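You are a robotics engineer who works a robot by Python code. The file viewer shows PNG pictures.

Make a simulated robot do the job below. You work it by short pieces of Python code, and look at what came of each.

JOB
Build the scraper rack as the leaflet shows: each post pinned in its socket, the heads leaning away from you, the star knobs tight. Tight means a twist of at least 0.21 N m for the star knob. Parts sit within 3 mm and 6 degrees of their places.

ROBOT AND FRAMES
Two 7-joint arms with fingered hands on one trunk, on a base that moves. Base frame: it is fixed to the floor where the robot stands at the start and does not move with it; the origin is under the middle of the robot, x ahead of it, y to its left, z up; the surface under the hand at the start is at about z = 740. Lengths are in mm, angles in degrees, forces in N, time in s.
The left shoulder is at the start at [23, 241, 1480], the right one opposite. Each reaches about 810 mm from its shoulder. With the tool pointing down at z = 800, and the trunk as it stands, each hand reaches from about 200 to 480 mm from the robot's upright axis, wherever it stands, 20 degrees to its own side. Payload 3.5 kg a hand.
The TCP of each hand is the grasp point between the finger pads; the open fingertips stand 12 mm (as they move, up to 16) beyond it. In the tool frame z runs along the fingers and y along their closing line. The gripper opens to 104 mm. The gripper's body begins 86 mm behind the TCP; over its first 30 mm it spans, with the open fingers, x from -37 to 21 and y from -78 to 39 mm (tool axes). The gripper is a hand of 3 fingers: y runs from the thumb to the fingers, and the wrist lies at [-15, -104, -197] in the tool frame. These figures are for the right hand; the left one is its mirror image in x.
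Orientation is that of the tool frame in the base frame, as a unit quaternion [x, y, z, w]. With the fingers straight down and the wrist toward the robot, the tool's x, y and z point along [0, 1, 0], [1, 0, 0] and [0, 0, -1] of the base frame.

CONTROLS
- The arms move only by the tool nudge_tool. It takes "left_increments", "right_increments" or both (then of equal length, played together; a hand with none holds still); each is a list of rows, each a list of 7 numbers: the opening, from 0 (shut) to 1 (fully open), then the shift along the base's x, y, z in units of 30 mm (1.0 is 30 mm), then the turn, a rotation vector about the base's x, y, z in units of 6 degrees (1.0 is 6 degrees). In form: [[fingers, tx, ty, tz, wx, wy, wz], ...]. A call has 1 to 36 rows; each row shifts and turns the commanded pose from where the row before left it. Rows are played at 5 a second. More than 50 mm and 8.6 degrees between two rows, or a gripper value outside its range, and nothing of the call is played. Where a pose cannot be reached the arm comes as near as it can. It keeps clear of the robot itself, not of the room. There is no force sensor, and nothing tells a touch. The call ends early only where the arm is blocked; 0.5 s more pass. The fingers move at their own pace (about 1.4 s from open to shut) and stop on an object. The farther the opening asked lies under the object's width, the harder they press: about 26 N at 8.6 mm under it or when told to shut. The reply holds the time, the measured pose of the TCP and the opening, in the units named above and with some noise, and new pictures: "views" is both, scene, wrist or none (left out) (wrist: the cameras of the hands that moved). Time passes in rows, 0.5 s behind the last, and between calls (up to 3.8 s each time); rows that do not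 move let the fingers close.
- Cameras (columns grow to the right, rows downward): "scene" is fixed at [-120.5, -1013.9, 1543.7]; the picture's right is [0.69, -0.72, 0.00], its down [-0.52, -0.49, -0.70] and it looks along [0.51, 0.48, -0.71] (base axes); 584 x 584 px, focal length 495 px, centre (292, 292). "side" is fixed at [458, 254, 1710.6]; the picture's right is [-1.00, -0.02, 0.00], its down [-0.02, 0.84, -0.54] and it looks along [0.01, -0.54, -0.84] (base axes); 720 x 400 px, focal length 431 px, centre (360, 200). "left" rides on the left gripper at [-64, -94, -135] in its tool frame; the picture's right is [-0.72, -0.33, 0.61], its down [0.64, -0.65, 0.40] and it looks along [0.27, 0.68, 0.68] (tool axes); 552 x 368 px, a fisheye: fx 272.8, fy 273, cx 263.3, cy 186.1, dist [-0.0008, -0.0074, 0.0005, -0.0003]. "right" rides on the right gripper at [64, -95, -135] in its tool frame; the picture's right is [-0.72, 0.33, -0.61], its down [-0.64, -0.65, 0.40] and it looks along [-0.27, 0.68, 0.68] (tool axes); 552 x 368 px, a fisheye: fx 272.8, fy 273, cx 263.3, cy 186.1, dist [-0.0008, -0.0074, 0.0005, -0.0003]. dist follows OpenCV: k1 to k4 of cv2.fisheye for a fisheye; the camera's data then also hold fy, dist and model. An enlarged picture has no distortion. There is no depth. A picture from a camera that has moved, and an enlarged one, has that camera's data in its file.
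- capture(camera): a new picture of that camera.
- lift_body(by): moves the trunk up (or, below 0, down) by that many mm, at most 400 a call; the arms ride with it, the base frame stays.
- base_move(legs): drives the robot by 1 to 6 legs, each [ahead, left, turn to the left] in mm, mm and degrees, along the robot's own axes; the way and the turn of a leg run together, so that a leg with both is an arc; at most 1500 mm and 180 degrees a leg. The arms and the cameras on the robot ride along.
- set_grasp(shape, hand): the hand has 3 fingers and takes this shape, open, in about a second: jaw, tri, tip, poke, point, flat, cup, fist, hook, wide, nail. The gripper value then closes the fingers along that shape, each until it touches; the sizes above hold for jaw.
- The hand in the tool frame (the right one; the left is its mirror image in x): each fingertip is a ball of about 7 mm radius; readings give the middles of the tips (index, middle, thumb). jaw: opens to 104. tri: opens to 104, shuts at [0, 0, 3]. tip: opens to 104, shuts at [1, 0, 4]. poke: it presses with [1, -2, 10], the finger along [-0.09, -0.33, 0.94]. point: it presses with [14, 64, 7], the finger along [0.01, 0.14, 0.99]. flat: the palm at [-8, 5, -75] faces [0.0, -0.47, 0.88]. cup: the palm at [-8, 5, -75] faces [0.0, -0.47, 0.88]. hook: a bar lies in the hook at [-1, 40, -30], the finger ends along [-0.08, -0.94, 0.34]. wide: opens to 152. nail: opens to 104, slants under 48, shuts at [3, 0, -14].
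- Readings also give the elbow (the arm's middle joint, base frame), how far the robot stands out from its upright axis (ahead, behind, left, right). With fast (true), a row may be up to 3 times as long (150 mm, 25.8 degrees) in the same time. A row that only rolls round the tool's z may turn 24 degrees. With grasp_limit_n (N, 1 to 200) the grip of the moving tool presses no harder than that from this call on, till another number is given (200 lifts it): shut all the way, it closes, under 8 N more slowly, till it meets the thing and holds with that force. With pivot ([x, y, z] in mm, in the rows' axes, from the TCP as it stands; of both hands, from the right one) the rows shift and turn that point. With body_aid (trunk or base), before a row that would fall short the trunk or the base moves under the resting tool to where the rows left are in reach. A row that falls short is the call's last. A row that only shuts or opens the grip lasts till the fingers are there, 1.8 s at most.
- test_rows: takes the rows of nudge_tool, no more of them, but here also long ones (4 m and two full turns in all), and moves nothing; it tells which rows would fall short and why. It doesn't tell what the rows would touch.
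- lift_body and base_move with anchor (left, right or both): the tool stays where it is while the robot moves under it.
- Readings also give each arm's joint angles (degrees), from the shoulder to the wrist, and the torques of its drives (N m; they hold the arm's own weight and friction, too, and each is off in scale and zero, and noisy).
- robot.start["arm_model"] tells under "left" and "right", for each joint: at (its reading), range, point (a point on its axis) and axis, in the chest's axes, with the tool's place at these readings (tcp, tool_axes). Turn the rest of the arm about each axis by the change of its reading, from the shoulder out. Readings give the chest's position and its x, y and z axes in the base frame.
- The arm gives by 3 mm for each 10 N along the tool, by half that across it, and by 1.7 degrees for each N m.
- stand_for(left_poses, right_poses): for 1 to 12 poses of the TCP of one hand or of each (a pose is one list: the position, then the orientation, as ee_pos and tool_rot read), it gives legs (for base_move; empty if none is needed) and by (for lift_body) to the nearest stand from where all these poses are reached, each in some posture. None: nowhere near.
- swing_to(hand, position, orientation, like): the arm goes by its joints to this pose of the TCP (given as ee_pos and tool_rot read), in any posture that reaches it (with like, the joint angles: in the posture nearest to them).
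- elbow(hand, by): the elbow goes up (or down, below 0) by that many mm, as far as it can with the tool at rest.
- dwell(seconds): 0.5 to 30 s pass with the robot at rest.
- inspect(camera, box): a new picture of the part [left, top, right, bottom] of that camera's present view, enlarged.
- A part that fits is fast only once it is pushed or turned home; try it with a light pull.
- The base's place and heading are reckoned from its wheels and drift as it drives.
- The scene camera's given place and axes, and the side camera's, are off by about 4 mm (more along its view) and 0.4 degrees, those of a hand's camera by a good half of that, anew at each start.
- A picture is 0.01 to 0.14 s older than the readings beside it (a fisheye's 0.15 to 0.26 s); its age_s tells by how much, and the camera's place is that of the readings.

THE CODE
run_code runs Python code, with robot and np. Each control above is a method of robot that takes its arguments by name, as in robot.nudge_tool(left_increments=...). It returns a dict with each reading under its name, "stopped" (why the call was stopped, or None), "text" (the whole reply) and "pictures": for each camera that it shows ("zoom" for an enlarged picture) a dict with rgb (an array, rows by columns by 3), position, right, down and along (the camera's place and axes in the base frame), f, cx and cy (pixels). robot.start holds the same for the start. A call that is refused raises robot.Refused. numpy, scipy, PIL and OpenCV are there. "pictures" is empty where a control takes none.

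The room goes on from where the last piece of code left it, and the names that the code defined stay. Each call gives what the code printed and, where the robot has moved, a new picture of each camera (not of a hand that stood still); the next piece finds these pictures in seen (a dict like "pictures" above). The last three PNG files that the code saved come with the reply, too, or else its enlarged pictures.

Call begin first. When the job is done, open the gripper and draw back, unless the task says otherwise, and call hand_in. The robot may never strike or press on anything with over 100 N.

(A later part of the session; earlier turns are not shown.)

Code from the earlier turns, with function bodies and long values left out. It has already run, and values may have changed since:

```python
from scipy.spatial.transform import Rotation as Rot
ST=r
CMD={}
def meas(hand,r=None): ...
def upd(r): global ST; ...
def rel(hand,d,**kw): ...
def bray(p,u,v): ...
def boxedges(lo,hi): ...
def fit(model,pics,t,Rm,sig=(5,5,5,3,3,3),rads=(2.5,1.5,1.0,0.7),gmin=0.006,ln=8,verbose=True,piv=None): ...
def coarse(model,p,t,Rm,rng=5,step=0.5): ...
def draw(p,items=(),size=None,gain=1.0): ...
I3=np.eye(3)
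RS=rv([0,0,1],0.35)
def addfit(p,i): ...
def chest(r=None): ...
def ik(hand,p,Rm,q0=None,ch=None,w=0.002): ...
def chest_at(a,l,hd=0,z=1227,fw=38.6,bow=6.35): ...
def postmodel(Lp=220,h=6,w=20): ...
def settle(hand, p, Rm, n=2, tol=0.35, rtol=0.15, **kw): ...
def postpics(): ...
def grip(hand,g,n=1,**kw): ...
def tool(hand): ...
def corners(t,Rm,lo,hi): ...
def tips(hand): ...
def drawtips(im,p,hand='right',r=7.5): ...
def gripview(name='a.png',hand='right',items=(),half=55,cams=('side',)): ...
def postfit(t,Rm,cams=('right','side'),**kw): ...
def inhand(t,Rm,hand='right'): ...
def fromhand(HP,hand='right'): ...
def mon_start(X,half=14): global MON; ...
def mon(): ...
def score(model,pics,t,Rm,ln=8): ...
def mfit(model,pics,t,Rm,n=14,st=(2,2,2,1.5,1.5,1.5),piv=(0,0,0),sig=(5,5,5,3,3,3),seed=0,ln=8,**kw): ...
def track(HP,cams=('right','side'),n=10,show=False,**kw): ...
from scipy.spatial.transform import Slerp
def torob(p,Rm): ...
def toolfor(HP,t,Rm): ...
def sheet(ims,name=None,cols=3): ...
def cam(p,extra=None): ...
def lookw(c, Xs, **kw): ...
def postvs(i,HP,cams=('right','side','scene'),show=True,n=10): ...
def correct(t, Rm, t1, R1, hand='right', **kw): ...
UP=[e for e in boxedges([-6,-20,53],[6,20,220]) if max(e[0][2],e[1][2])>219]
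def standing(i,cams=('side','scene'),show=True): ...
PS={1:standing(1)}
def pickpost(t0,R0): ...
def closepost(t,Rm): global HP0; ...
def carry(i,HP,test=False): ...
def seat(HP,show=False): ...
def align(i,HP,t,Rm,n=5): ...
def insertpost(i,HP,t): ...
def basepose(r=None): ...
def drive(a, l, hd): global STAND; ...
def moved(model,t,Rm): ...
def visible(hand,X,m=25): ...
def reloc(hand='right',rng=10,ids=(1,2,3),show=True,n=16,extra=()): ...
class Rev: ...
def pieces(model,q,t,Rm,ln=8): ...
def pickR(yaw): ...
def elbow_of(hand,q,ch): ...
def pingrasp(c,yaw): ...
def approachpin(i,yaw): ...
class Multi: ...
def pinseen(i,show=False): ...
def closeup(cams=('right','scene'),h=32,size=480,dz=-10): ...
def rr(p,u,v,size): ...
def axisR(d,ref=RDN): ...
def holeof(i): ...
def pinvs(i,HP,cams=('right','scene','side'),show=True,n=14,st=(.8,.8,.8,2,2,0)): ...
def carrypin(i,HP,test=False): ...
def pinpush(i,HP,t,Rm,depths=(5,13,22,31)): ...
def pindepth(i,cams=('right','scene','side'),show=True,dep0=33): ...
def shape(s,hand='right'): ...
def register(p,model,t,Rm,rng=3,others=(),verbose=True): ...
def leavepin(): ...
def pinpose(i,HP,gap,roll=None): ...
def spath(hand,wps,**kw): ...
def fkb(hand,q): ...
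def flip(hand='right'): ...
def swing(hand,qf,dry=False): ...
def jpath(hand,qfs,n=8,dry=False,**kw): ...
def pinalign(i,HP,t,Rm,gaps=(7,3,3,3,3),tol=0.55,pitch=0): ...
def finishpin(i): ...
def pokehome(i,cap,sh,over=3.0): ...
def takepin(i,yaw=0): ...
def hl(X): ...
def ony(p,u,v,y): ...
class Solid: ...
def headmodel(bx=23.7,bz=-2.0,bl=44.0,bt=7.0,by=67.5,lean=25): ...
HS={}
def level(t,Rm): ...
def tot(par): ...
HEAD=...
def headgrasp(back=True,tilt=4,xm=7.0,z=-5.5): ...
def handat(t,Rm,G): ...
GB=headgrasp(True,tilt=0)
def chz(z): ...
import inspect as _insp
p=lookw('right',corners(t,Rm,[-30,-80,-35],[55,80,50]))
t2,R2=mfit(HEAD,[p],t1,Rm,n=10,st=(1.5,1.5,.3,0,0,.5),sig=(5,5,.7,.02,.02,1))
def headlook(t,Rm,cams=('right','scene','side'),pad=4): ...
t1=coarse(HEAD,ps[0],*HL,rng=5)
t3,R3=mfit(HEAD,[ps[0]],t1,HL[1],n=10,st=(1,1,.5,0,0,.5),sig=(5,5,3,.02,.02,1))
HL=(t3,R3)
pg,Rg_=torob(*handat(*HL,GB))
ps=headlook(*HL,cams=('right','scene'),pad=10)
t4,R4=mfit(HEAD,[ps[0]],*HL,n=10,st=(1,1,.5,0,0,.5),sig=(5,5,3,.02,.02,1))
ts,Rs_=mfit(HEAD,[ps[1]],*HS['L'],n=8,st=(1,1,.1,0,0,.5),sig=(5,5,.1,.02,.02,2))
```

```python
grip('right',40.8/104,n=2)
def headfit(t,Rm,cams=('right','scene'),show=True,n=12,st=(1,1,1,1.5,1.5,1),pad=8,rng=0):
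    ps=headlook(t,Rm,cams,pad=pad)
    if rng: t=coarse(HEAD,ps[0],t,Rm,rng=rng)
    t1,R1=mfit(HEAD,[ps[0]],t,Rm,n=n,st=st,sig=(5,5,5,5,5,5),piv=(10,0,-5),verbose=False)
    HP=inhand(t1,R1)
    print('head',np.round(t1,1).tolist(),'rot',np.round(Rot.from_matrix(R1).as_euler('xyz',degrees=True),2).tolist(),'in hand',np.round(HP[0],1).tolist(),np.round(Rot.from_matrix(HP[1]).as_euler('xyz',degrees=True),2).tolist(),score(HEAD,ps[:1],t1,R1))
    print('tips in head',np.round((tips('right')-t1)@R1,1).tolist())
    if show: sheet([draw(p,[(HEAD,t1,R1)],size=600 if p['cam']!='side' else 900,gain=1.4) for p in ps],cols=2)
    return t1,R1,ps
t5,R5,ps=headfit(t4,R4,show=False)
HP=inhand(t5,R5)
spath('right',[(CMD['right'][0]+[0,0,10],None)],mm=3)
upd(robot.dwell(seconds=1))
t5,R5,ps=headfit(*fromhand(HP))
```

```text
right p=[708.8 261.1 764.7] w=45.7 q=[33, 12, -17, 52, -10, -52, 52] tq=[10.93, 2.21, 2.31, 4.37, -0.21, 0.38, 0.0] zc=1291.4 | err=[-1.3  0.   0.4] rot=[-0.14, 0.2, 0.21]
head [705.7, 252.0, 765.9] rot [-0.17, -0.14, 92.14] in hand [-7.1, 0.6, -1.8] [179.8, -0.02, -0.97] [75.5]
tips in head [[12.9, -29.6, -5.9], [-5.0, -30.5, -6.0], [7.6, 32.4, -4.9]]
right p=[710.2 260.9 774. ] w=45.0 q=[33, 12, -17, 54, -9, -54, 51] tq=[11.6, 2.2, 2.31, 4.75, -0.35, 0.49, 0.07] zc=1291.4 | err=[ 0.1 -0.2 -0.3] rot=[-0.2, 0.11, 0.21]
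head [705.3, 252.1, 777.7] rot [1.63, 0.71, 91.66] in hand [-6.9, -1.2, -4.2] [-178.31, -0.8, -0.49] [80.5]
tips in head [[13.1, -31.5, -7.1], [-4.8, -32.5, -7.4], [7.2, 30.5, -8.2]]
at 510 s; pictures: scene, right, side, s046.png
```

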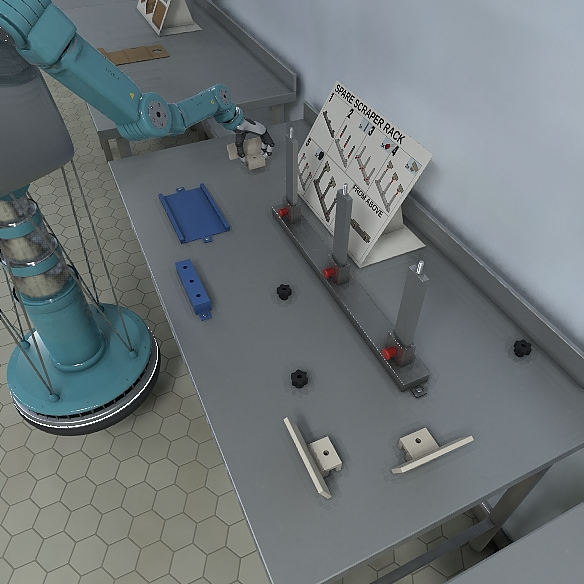

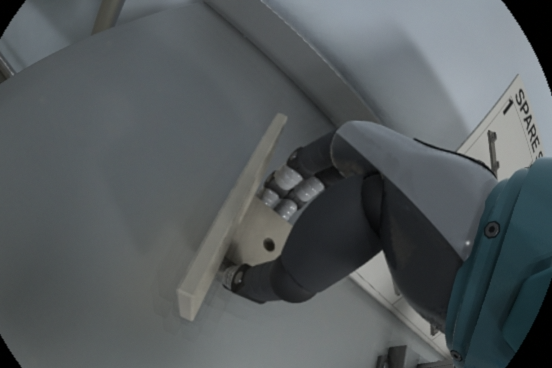

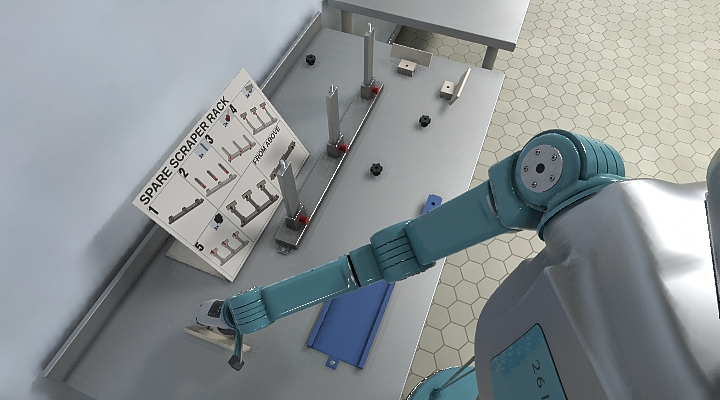

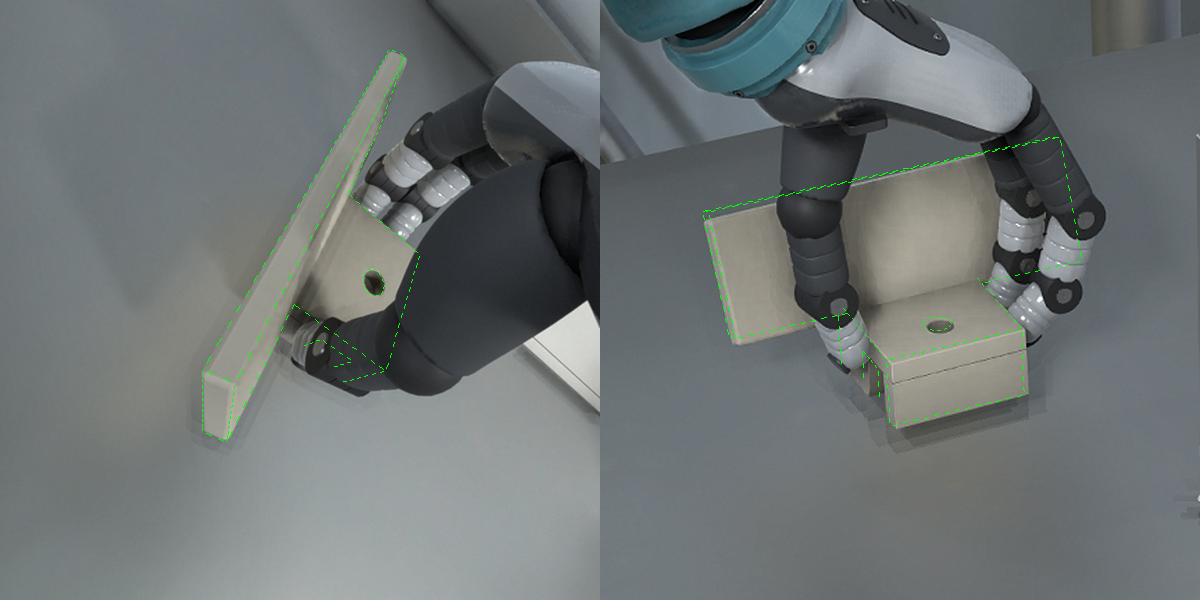

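```python
HP=inhand(t5,R5)
spath('right',[(CMD['right'][0]+[-5,0,45],None)],mm=6)
upd(robot.dwell(seconds=1))
t5,R5,ps=headfit(*fromhand(HP),show=False)
upd(robot.dwell(seconds=3))
t5,R5,ps=headfit(t5,R5)
HP=inhand(t5,R5)
pp,Rp_=toolfor(HP,[691.2,-41.9,995],RS)
p0,R0=CMD['right']
Rmid=Slerp([0,1],Rot.from_matrix(np.array([R0,Rp_])))(0.3).as_matrix()
wps=[([640,200,1000],Rmid),([650,60,1085],Rp_),(pp+[0,0,75],Rp_)]
print(pp); spath('right',wps+[(pp,Rp_)],test=True)
```

```text
right p=[705.3 263.1 820. ] w=45.0 q=[31, 15, -17, 68, -6, -64, 49] tq=[10.44, 3.33, 3.1, 5.2, -0.23, 0.41, 0.01] zc=1291.0 | err=[0.2 2.  0.7] rot=[-0.11, 0.04, 0.21]
head [701.1, 252.0, 822.6] rot [1.49, 0.79, 91.77] in hand [-8.8, -0.5, -3.0] [-178.45, -0.88, -0.6] [76.9]
tips in head [[14.9, -30.9, -5.9], [-3.0, -31.9, -6.3], [9.1, 31.1, -6.9]]
head [701.2, 252.1, 822.9] rot [1.24, 1.38, 91.7] in hand [-8.7, -0.4, -3.2] [-178.69, -1.47, -0.53] [77.]
tips in head [[13.7, -30.2, -6.4], [-3.0, -31.7, -6.7], [9.1, 31.3, -6.9]]
[703.2 -40.4 992.7]
19 every row is in reach
at 516 s; pictures: scene, right, side, s047.png
```

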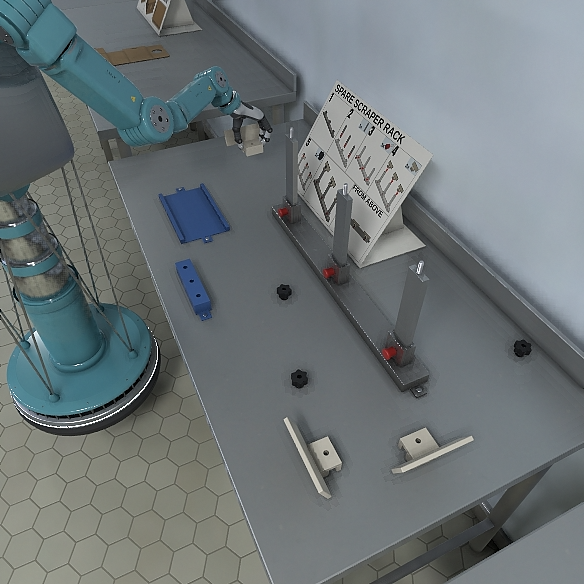

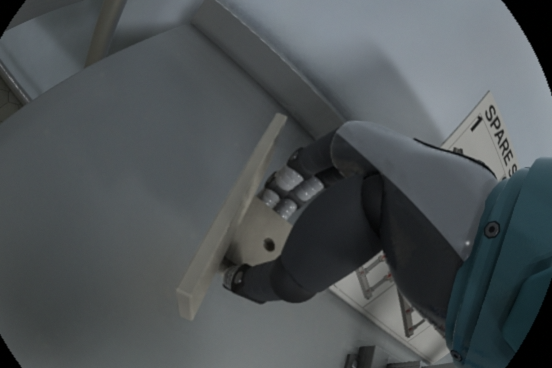

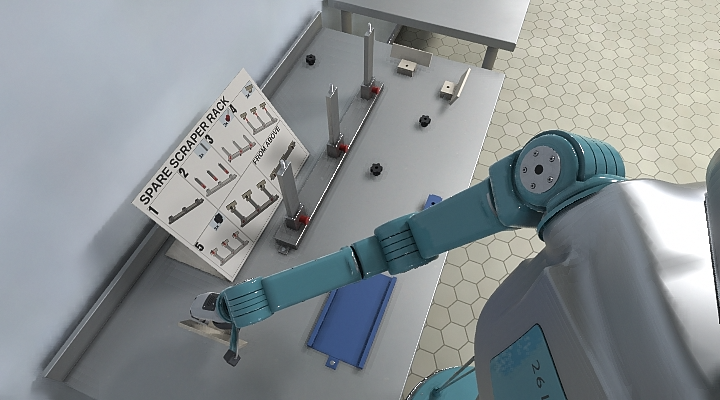

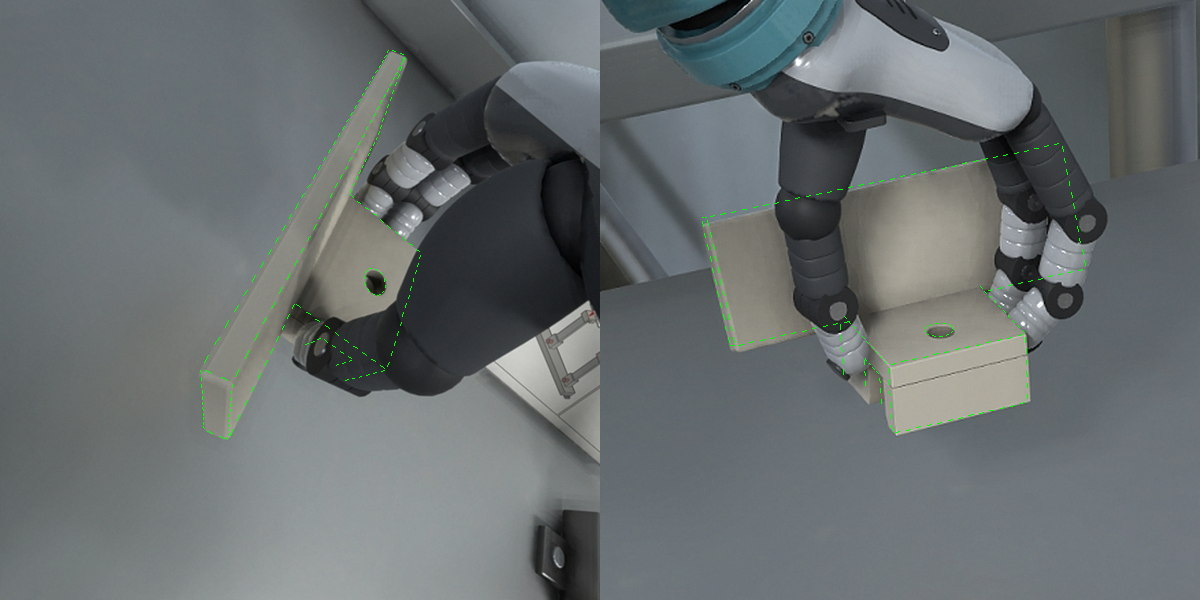

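```python
spath('right',wps[:2]+[(pp+[0,0,62],Rp_)],mm=14,deg=4)
upd(robot.dwell(seconds=0.7))
t5,R5,ps=headfit(*fromhand(HP),cams=('right','scene','side'),pad=14)
```

```text
right p=[ 703.3  -38.7 1054.7] w=45.5 q=[52, 6, 39, 87, -69, -108, 57] tq=[11.72, 4.39, -2.47, 4.02, -0.37, 0.49, 0.05] zc=1291.7 | err=[0.1 1.8 0. ] rot=[0.07, -0.03, 0.38]
head [691.5, -38.1, 1058.4] rot [-0.24, 1.22, 1.56] in hand [-8.2, -2.0, -4.4] [-178.88, -2.84, -1.39] [85.1]
tips in head [[13.8, -32.6, -7.2], [-3.8, -33.3, -8.0], [7.7, 28.6, -7.2]]
at 526 s; pictures: scene, right, side, s048.png
```

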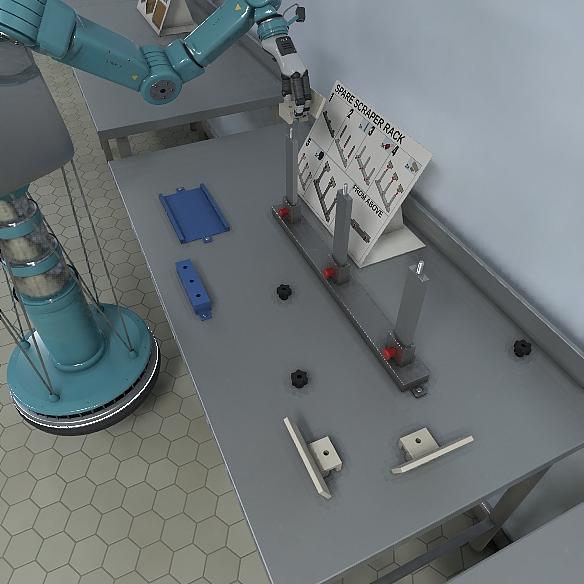

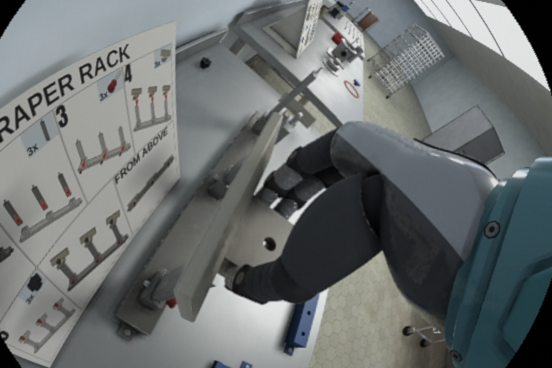

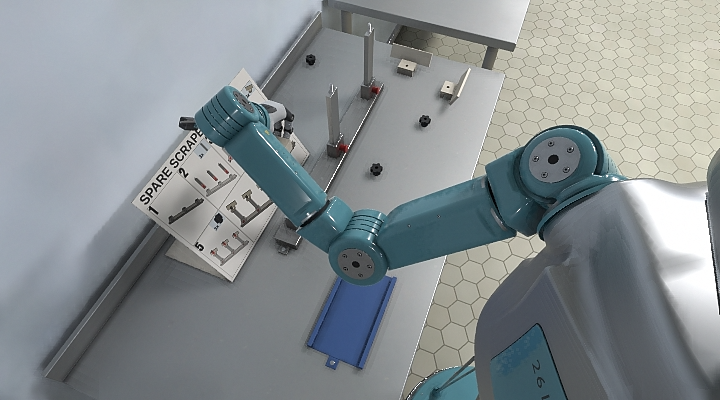

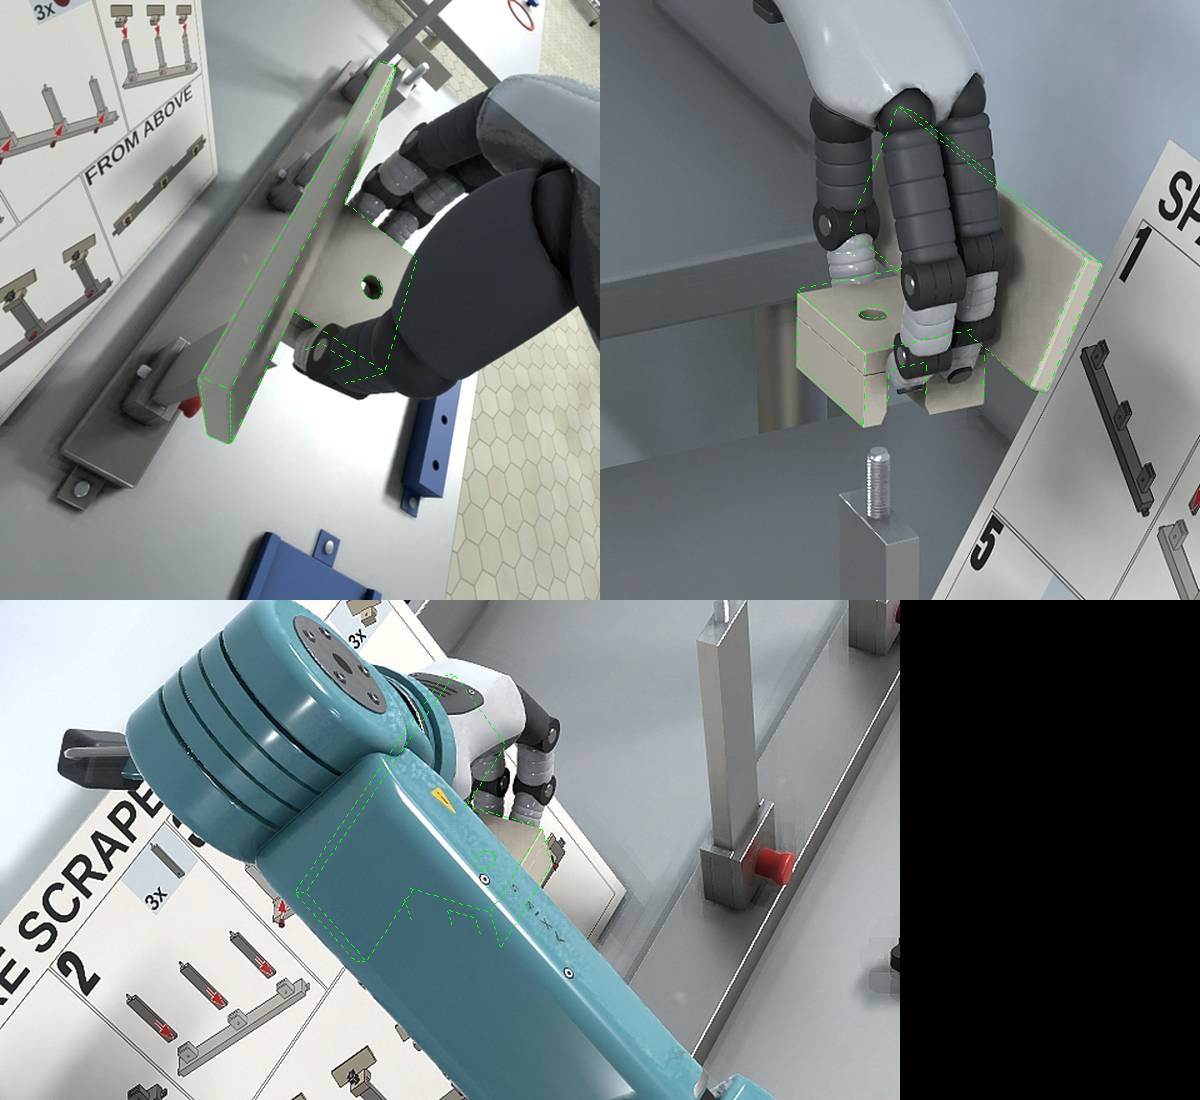

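```python
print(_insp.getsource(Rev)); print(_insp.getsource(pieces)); print(type(UP),len(UP),UP[:3]); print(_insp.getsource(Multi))
correct(t5,R5,[691.2-48,-41.9,1048],RS,mm=6,deg=1.5)
HP=inhand(*fromhand(HP)) 
upd(robot.dwell(seconds=0.7))
def toplook(i,cams):
    return [lookw(c,corners(*PS[i],[-16,-30,165],[16,30,252]),pad=3) for c in cams]
pt=toplook(1,('right','scene','side'))
sheet([draw(p,[(UP,*PS[1])],size=550 if p['cam']!='side' else 900,gain=1.4) for p in pt],cols=2)
```

```text
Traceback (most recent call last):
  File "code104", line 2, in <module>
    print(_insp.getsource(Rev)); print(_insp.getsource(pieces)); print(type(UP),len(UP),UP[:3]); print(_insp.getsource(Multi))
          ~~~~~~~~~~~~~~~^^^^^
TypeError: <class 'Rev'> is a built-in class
at 526 s; pictures: none, as the robot has not moved
```

```python
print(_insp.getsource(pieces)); print(type(UP), len(UP) if hasattr(UP,'__len__') else '')
HP=inhand(t5,R5)
correct(t5,R5,[691.2-48,-41.9,1048],RS,mm=6,deg=1.5)
upd(robot.dwell(seconds=0.7))
def toplook(i,cams):
    return [lookw(c,corners(*PS[i],[-16,-30,165],[16,30,252]),pad=3) for c in cams]
pt=toplook(1,('right','scene','side'))
sheet([draw(p,[(UP,*PS[1])],size=550 if p['cam']!='side' else 900,gain=1.4) for p in pt],cols=2)
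```

```text
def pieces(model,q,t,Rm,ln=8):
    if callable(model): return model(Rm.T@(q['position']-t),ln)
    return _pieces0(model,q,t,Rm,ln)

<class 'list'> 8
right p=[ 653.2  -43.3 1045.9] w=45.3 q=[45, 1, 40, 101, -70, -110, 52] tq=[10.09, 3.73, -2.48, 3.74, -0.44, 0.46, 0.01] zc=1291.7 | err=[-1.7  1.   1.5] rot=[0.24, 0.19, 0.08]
at 530 s; pictures: scene, right, side, s049.png
```

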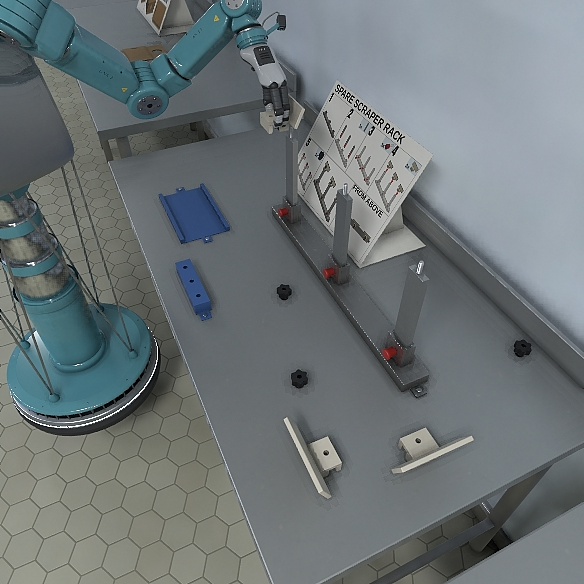

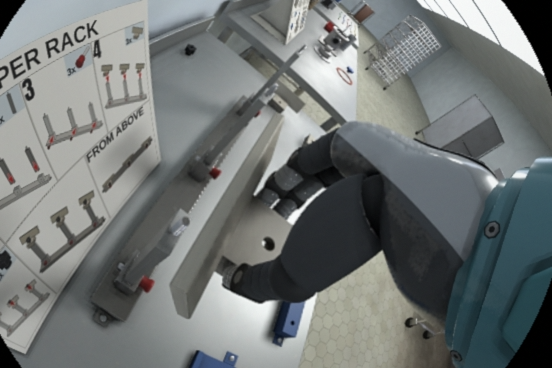

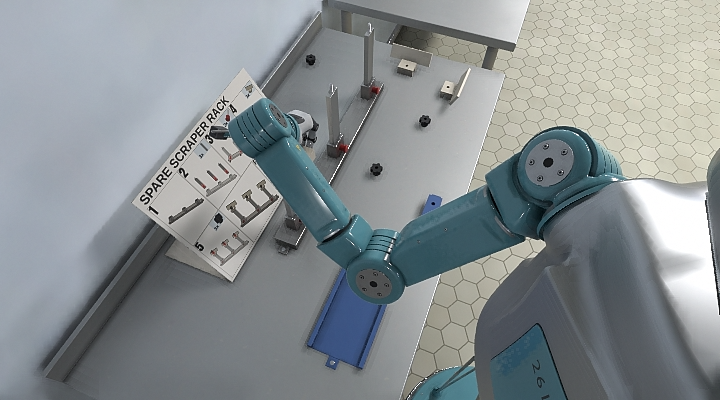

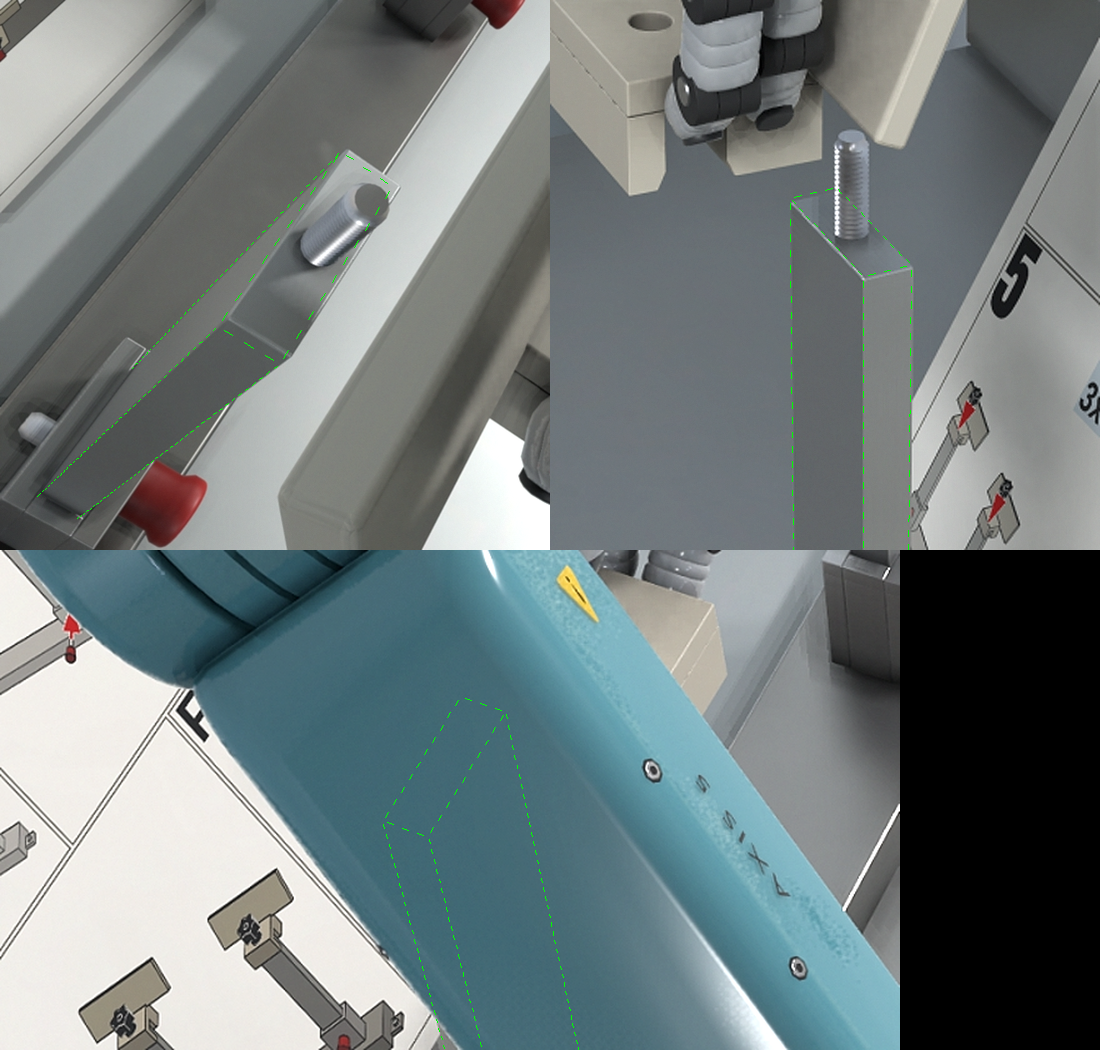

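```python
print(UP[0]); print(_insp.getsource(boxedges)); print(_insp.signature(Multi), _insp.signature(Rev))
TOPB=[e for e in boxedges([-6,-20,170],[6,20,220]) if max(e[0][2],e[1][2])>171]
TOP=Multi(TOPB,Rev([(4,221,244)])) if len(_insp.signature(Multi).parameters)!=1 or any(p.kind==p.VAR_POSITIONAL for p in _insp.signature(Multi).parameters.values()) else Multi([TOPB,Rev([(4,221,244)])])
def both(i,th,Rh,cams=('right','scene'),show=True,post=None):
    X=np.vstack([corners(*PS[i],[-10,-24,175],[10,24,248]),corners(th,Rh,[-18,-68,-28],[50,68,40])])
    ps=[lookw(c,X,pad=2) for c in cams]
    tp_,Rp=PS[i] if post is None else post
    tp_,Rp=mfit(TOPB,ps,tp_,Rp,n=10,st=(1,1,1,0,0,.5),sig=(4,4,4,.05,.05,1),piv=(0,0,220),verbose=True)
    th,Rh=mfit(HEAD,ps,th,Rh,n=10,st=(1,1,1,1,1,1),sig=(5,5,5,4,4,4),piv=(10,0,-5),verbose=True)
    top=tp_+Rp@[0,0,220]
    print('post top',np.round(top,2).tolist(),'head',np.round(th,2).tolist(),'rel',np.round(th-top,2).tolist(),'rot',np.round(Rot.from_matrix(Rh@RS.T).as_rotvec()*180/np.pi,2).tolist(),'tcp',np.round(tool('right')[0],2).tolist())
    if show: sheet([draw(p,[(HEAD,th,Rh),(TOP,tp_,Rp)],size=750 if p['cam']!='side' else 1000,gain=1.4) for p in ps],cols=2)
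    return th,Rh,tp_,Rp,ps
th,Rh,tq,Rq,ps=both(1,*fromhand(HP))
```

```text
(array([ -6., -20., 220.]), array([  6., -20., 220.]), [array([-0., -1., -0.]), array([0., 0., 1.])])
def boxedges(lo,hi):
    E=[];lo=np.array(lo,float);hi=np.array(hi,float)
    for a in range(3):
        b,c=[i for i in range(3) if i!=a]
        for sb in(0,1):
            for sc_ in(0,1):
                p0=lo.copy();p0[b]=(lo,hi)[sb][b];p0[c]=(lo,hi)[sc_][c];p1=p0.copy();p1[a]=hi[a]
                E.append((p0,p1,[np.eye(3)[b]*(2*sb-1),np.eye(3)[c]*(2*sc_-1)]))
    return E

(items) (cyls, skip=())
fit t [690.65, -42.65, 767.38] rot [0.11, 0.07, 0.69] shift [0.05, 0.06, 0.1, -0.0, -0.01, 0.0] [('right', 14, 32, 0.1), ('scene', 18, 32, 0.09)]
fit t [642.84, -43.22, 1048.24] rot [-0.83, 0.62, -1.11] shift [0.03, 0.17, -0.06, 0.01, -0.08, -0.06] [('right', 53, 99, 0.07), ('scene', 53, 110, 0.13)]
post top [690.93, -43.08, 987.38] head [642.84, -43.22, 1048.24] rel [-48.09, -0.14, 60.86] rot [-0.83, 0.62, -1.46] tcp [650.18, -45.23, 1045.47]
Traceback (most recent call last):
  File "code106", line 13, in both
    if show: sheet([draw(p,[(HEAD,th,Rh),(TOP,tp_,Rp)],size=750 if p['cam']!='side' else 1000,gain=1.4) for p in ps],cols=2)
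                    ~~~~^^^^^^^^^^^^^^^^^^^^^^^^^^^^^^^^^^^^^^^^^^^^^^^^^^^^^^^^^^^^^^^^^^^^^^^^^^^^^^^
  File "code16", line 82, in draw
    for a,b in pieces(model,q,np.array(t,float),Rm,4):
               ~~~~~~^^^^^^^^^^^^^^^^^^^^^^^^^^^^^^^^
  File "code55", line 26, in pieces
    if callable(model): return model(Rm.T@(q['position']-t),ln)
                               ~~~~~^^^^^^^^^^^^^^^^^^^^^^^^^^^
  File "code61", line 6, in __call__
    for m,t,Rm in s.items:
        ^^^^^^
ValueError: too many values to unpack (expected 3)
at 530 s; pictures: 1417_zoom.png, 1418_zoom.png
```

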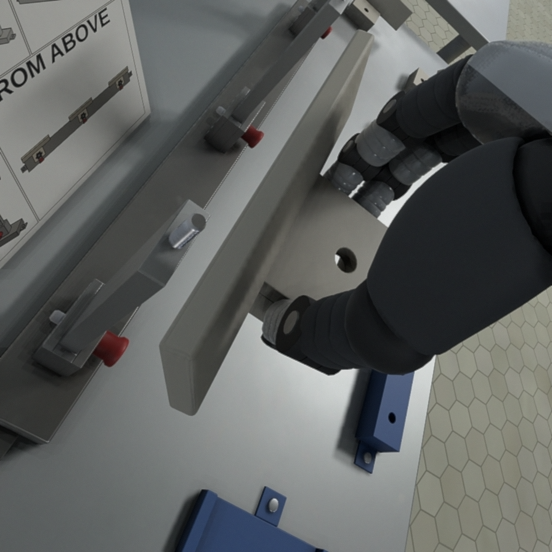

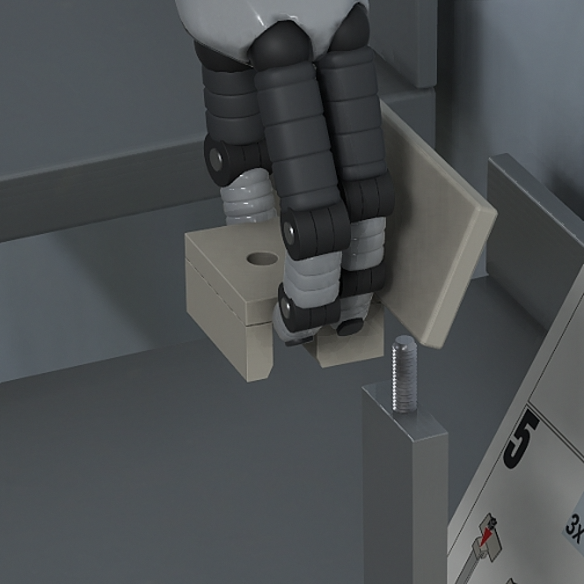

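```python
Z3=np.zeros(3)
TOP=Multi([(TOPB,Z3,I3),(Rev([(4,221,243.5)]),Z3,I3)])
def both(i,th,Rh,cams=('right','scene'),show=True,post=None,verbose=False):
    pa=[lookw(c,corners(*PS[i],[-10,-24,175],[10,24,248]),pad=3) for c in cams]
    pb=[lookw(c,np.array([[-16,26,-26],[-16,-26,-26],[-16,26,0],[-16,-26,0],[24,67,-4],[24,-67,-4],[48,67,38],[48,-67,38],[32,67,-4],[32,-67,-4]])@Rh.T+th,pad=5) for c in cams]
    tp_,Rp=PS[i] if post is None else post
    tp_,Rp=mfit(TOP,pa,tp_,Rp,n=10,st=(1,1,1,0,0,.5),sig=(4,4,4,.05,.05,1),piv=(0,0,220),verbose=verbose)
    th,Rh=mfit(HEAD,pb,th,Rh,n=10,st=(1,1,1,1,1,1),sig=(5,5,5,4,4,4),piv=(10,0,-5),verbose=verbose)
    top=tp_+Rp@[0,0,220]
    print('post top',np.round(top,2).tolist(),'head',np.round(th,2).tolist(),'rel',np.round(th-top,2).tolist(),'rot',np.round(Rot.from_matrix(Rh@RS.T).as_rotvec()*180/np.pi,2).tolist(),'tcp',np.round(tool('right')[0],2).tolist())
    if show: sheet([draw(p,[(HEAD,th,Rh),(TOP,tp_,Rp)],size=560 if p['cam']!='side' else 1000,gain=1.4) for p in pa+pb],cols=2)
    return th,Rh,tp_,Rp
th,Rh,tq,Rq=both(1,th,Rh,show=False) if 'th' in globals() and np.linalg.norm(th-fromhand(HP)[0])<8 else both(1,*fromhand(HP),show=False)
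th,Rh,tq,Rq=both(1,th,Rh,verbose=True)
```

```text
post top [690.79, -42.94, 986.76] head [642.79, -43.57, 1048.35] rel [-48.0, -0.63, 61.59] rot [-0.75, 0.66, -1.52] tcp [650.18, -45.23, 1045.47]
fit t [690.68, -42.57, 766.76] rot [0.09, 0.03, 0.37] shift [0.01, -0.02, -0.03, -0.01, -0.02, -0.02] [('right', 35, 60, 0.11), ('scene', 29, 60, 0.21)]
fit t [642.76, -43.29, 1048.27] rot [-0.95, 0.69, -1.15] shift [0.02, 0.08, -0.04, 0.0, -0.05, -0.01] [('right', 62, 99, 0.06), ('scene', 63, 110, 0.14)]
post top [690.79, -42.93, 986.76] head [642.76, -43.29, 1048.27] rel [-48.03, -0.36, 61.51] rot [-0.95, 0.68, -1.5] tcp [650.18, -45.23, 1045.47]
at 530 s; pictures: s050.png
```

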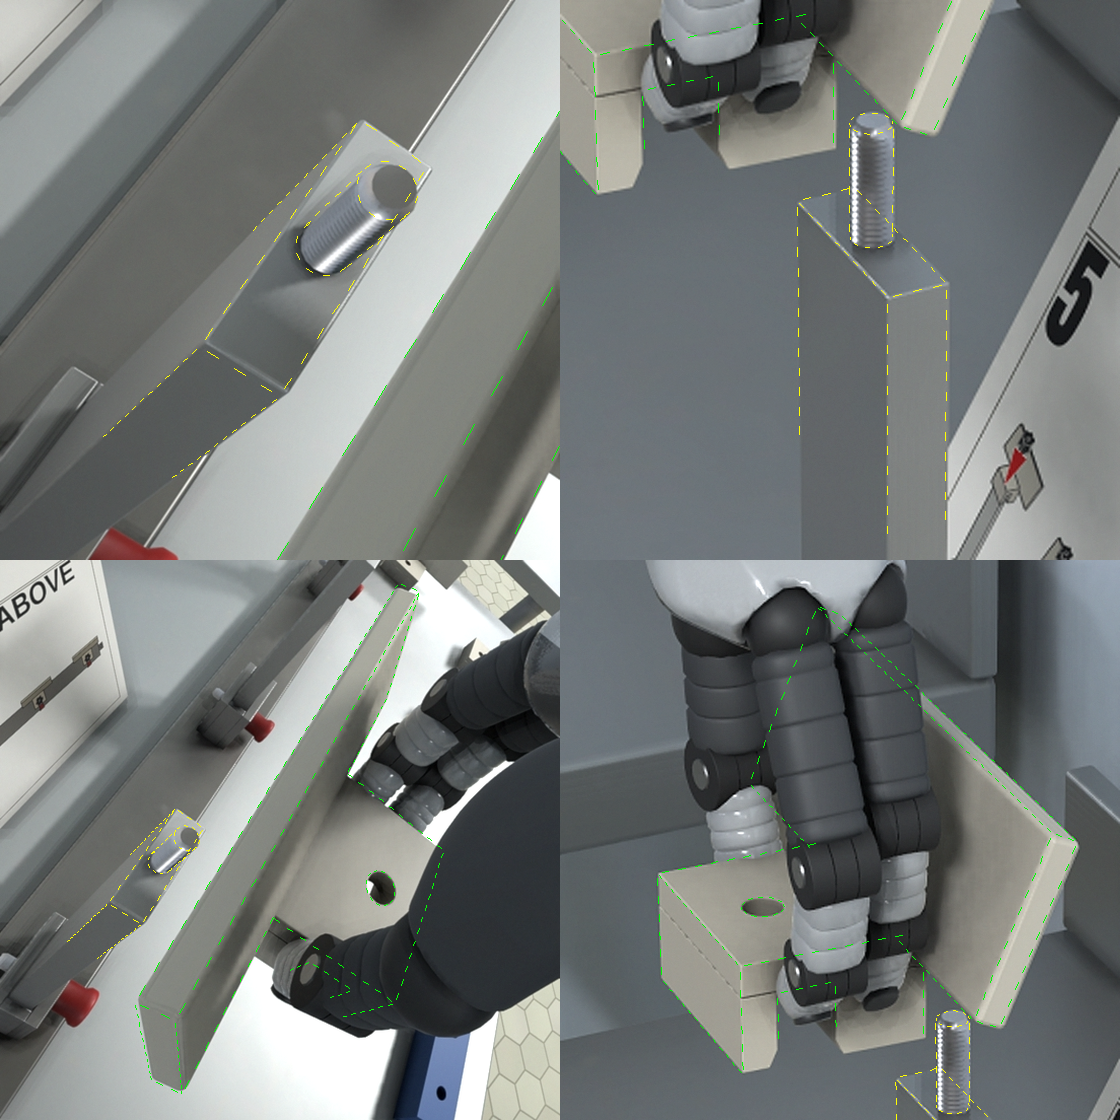

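```python
TOPP=tq+Rq@[0,0,220]
def head2(th,Rh,top,cams=('right','scene'),show=False,n=10):
    pb=[lookw(c,np.array([[-16,26,-40],[-16,-26,-40],[-16,26,0],[-16,-26,0],[24,67,-4],[24,-67,-4],[48,67,38],[48,-67,38],[32,67,-4],[32,-67,-4]])@Rh.T+th,pad=5) for c in cams]
    th,Rh=mfit(HEAD,pb,th,Rh,n=n,st=(1,1,1,1,1,1),sig=(5,5,5,4,4,4),piv=(10,0,-5),verbose=False)
    HP=inhand(th,Rh)
    print('rel',np.round(th-top,2).tolist(),'rot',np.round(Rot.from_matrix(Rh@RS.T).as_rotvec()*180/np.pi,2).tolist(),'in hand',np.round(HP[0],1).tolist(),np.round(Rot.from_matrix(HP[1]).as_euler('xyz',degrees=True),1).tolist(),np.round(score(HEAD,pb,th,Rh)).tolist())
    if show: sheet([draw(p,[(HEAD,th,Rh),(TOP,top-RS@[0,0,220],RS)],size=650 if p['cam']!='side' else 1000,gain=1.4) for p in pb],cols=2)
    return th,Rh,HP
HP=inhand(th,Rh)
correct(th,Rh,TOPP+[0,0,60],RS,mm=6,deg=1.5)
upd(robot.dwell(seconds=0.5))
th,Rh,HP=head2(*fromhand(HP),TOPP)
if np.linalg.norm((th-TOPP)[:2])<2.5:
    correct(th,Rh,TOPP+[0,0,37],RS,mm=4,deg=1.5)
    upd(robot.dwell(seconds=0.5))
    th,Rh,HP=head2(*fromhand(HP),TOPP,show=True)
```

```text
right p=[ 701.6  -42.  1043.4] w=45.6 q=[51, 5, 41, 88, -67, -106, 57] tq=[11.2, 4.82, -2.52, 4.0, -0.37, 0.52, 0.07] zc=1291.7 | err=[-1.4  1.8  0.4] rot=[0.17, 0.24, 0.23]
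rel [0.53, 1.35, 58.55] rot [0.74, -0.52, 0.45] in hand [-6.8, -2.5, -2.9] [-179.4, -2.6, -0.5] [82.0, 88.0]
right p=[ 701.   -43.6 1022.7] w=45.6 q=[49, 4, 41, 87, -66, -104, 60] tq=[11.18, 4.21, -2.4, 3.82, -0.46, 0.53, 0.07] zc=1291.7 | err=[-1.4  1.6  1.3] rot=[0.03, 0.14, 0.43]
rel [-0.27, -0.94, 38.01] rot [-0.39, 0.06, 0.51] in hand [-7.3, -1.4, -3.0] [-179.6, -2.8, -0.7] [81.0, 92.0]
at 535 s; pictures: scene, right, side, s051.png
```

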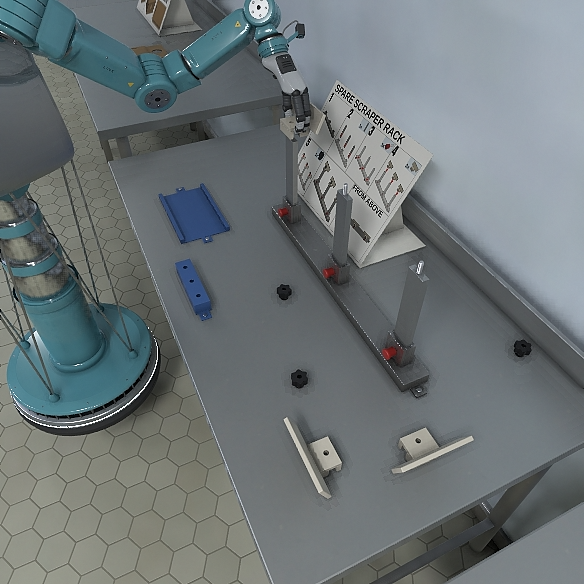

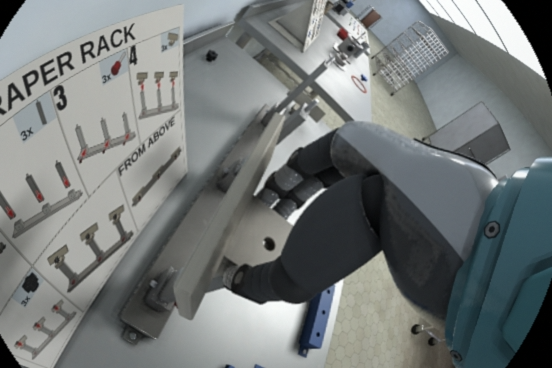

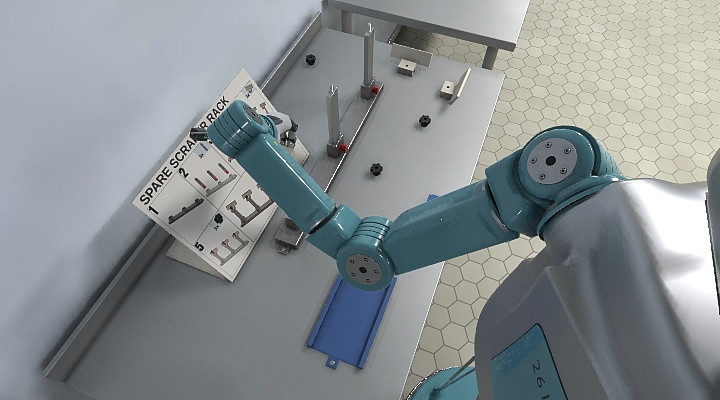

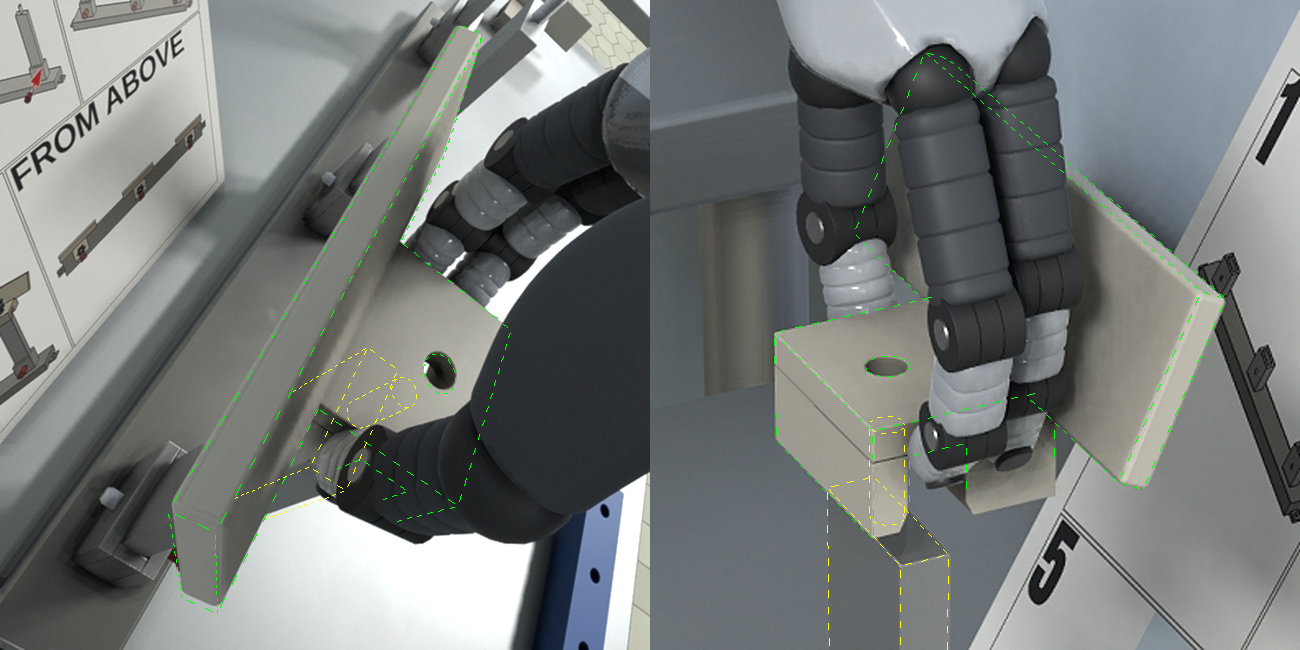

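```python
correct(th,Rh,TOPP+[0,-0.2,28],Rh,mm=2,deg=1.5)
upd(robot.dwell(seconds=0.5))
th,Rh,HP=head2(*fromhand(HP),TOPP,show=True)
ph=lookw('right',corners(th,Rh,[-12,-12,-5],[12,12,5]))
draw(ph,size=500,gain=1.6).save('hole.png')
```

```text
right p=[ 702.9  -42.6 1011.8] w=45.6 q=[48, 4, 42, 86, -66, -103, 61] tq=[11.34, 5.21, -2.27, 3.91, -0.46, 0.45, 0.05] zc=1291.7 | err=[0.2 1.9 0.4] rot=[0.03, 0.14, 0.57]
rel [-0.5, -0.05, 27.69] rot [-0.46, -0.29, 0.57] in hand [-9.3, -1.6, -3.5] [-179.7, -2.4, -0.7] [81.0, 94.0]
at 537 s; pictures: scene, right, side, s052.png, hole.png
```

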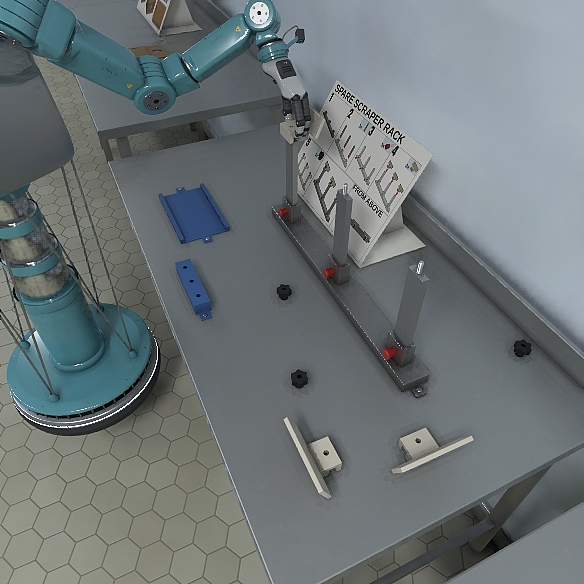

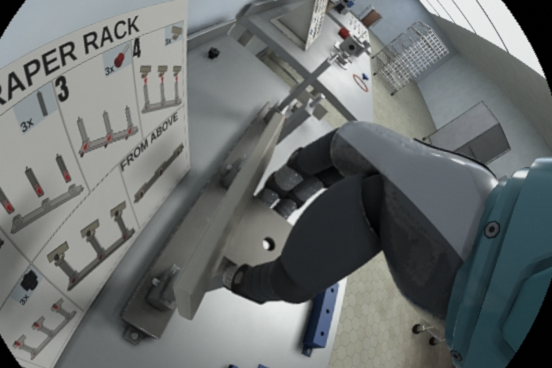

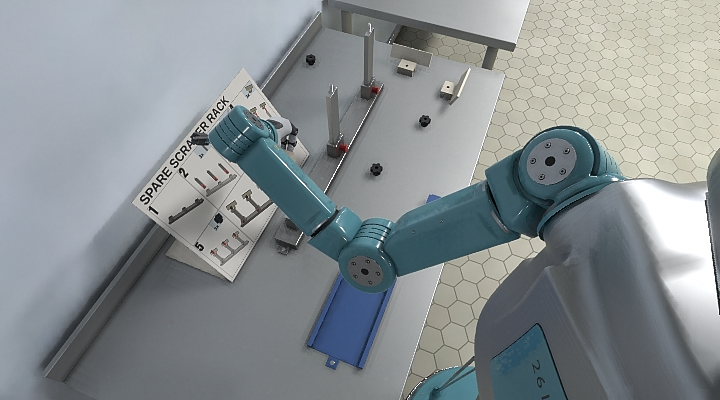

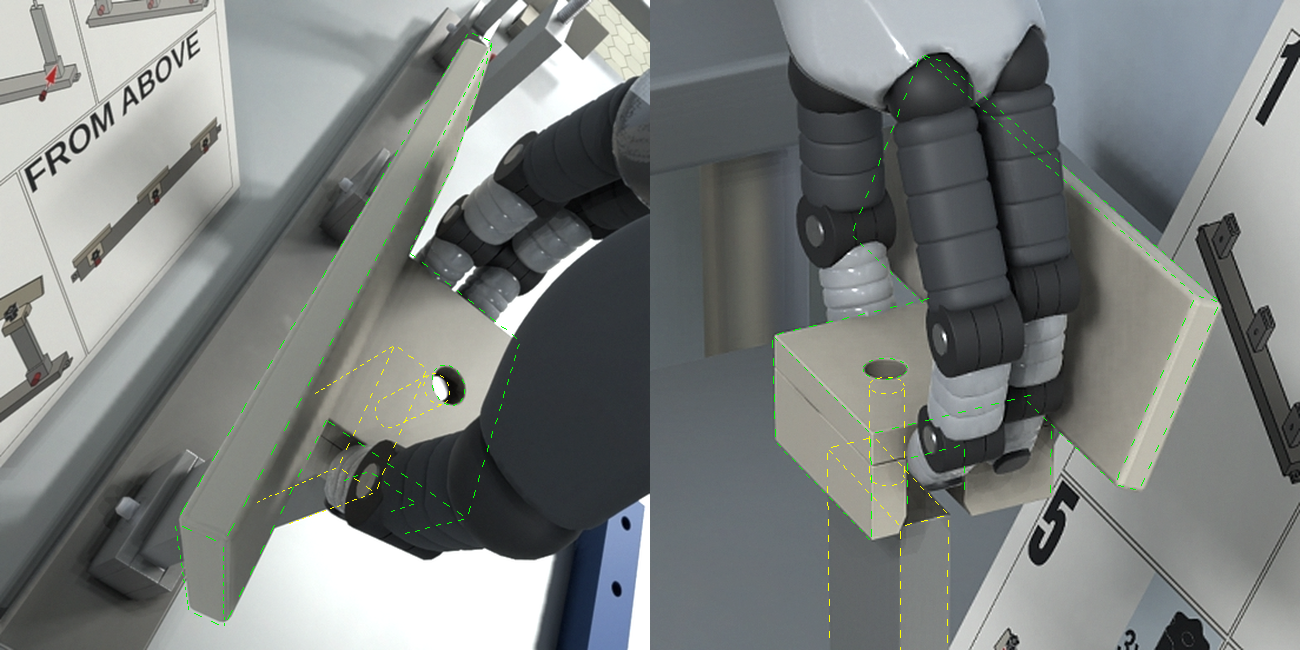

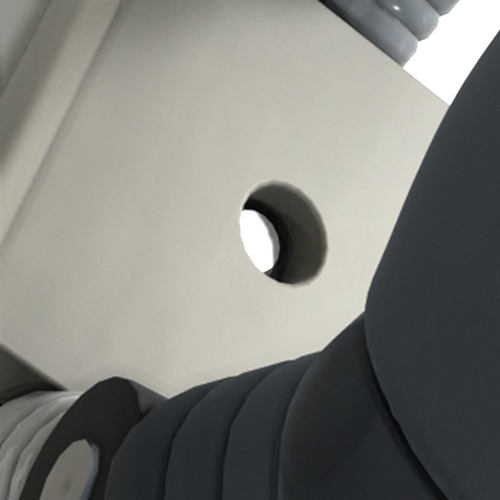

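```python
correct(th,Rh,TOPP+[0,0,19],RS,mm=2,deg=1)
upd(robot.dwell(seconds=0.5))
th,Rh,HP=head2(*fromhand(HP),TOPP)
if (th-TOPP)[2]<21:
    correct(th,Rh,TOPP+[0,0,8.0],RS,mm=2,deg=1)
    upd(robot.dwell(seconds=0.5))
    th,Rh,HP=head2(*fromhand(HP),TOPP,show=True)
```

```text
right p=[ 702.6  -42.9 1004. ] w=45.6 q=[48, 4, 43, 85, -65, -102, 62] tq=[10.43, 4.44, -2.14, 3.88, -0.36, 0.51, 0.07] zc=1291.7 | err=[-0.6  1.6  1.4] rot=[0.21, 0.2, 0.57]
rel [-0.4, -0.6, 19.07] rot [0.39, -0.36, -0.22] in hand [-8.8, -1.2, -3.0] [-179.5, -2.0, -0.5] [80.0, 93.0]
right p=[703.6 -43.  992.7] w=45.6 q=[47, 4, 43, 84, -65, -101, 64] tq=[10.47, 4.27, -2.25, 3.93, -0.39, 0.39, 0.04] zc=1291.7 | err=[0.  0.9 1.2] rot=[0.23, 0.01, 0.34]
rel [1.31, 0.52, 7.7] rot [-0.15, 0.74, 0.07] in hand [-8.1, -2.5, -2.6] [-179.6, -2.9, -0.8] [81.0, 92.0]
at 542 s; pictures: scene, right, side, s053.png
```

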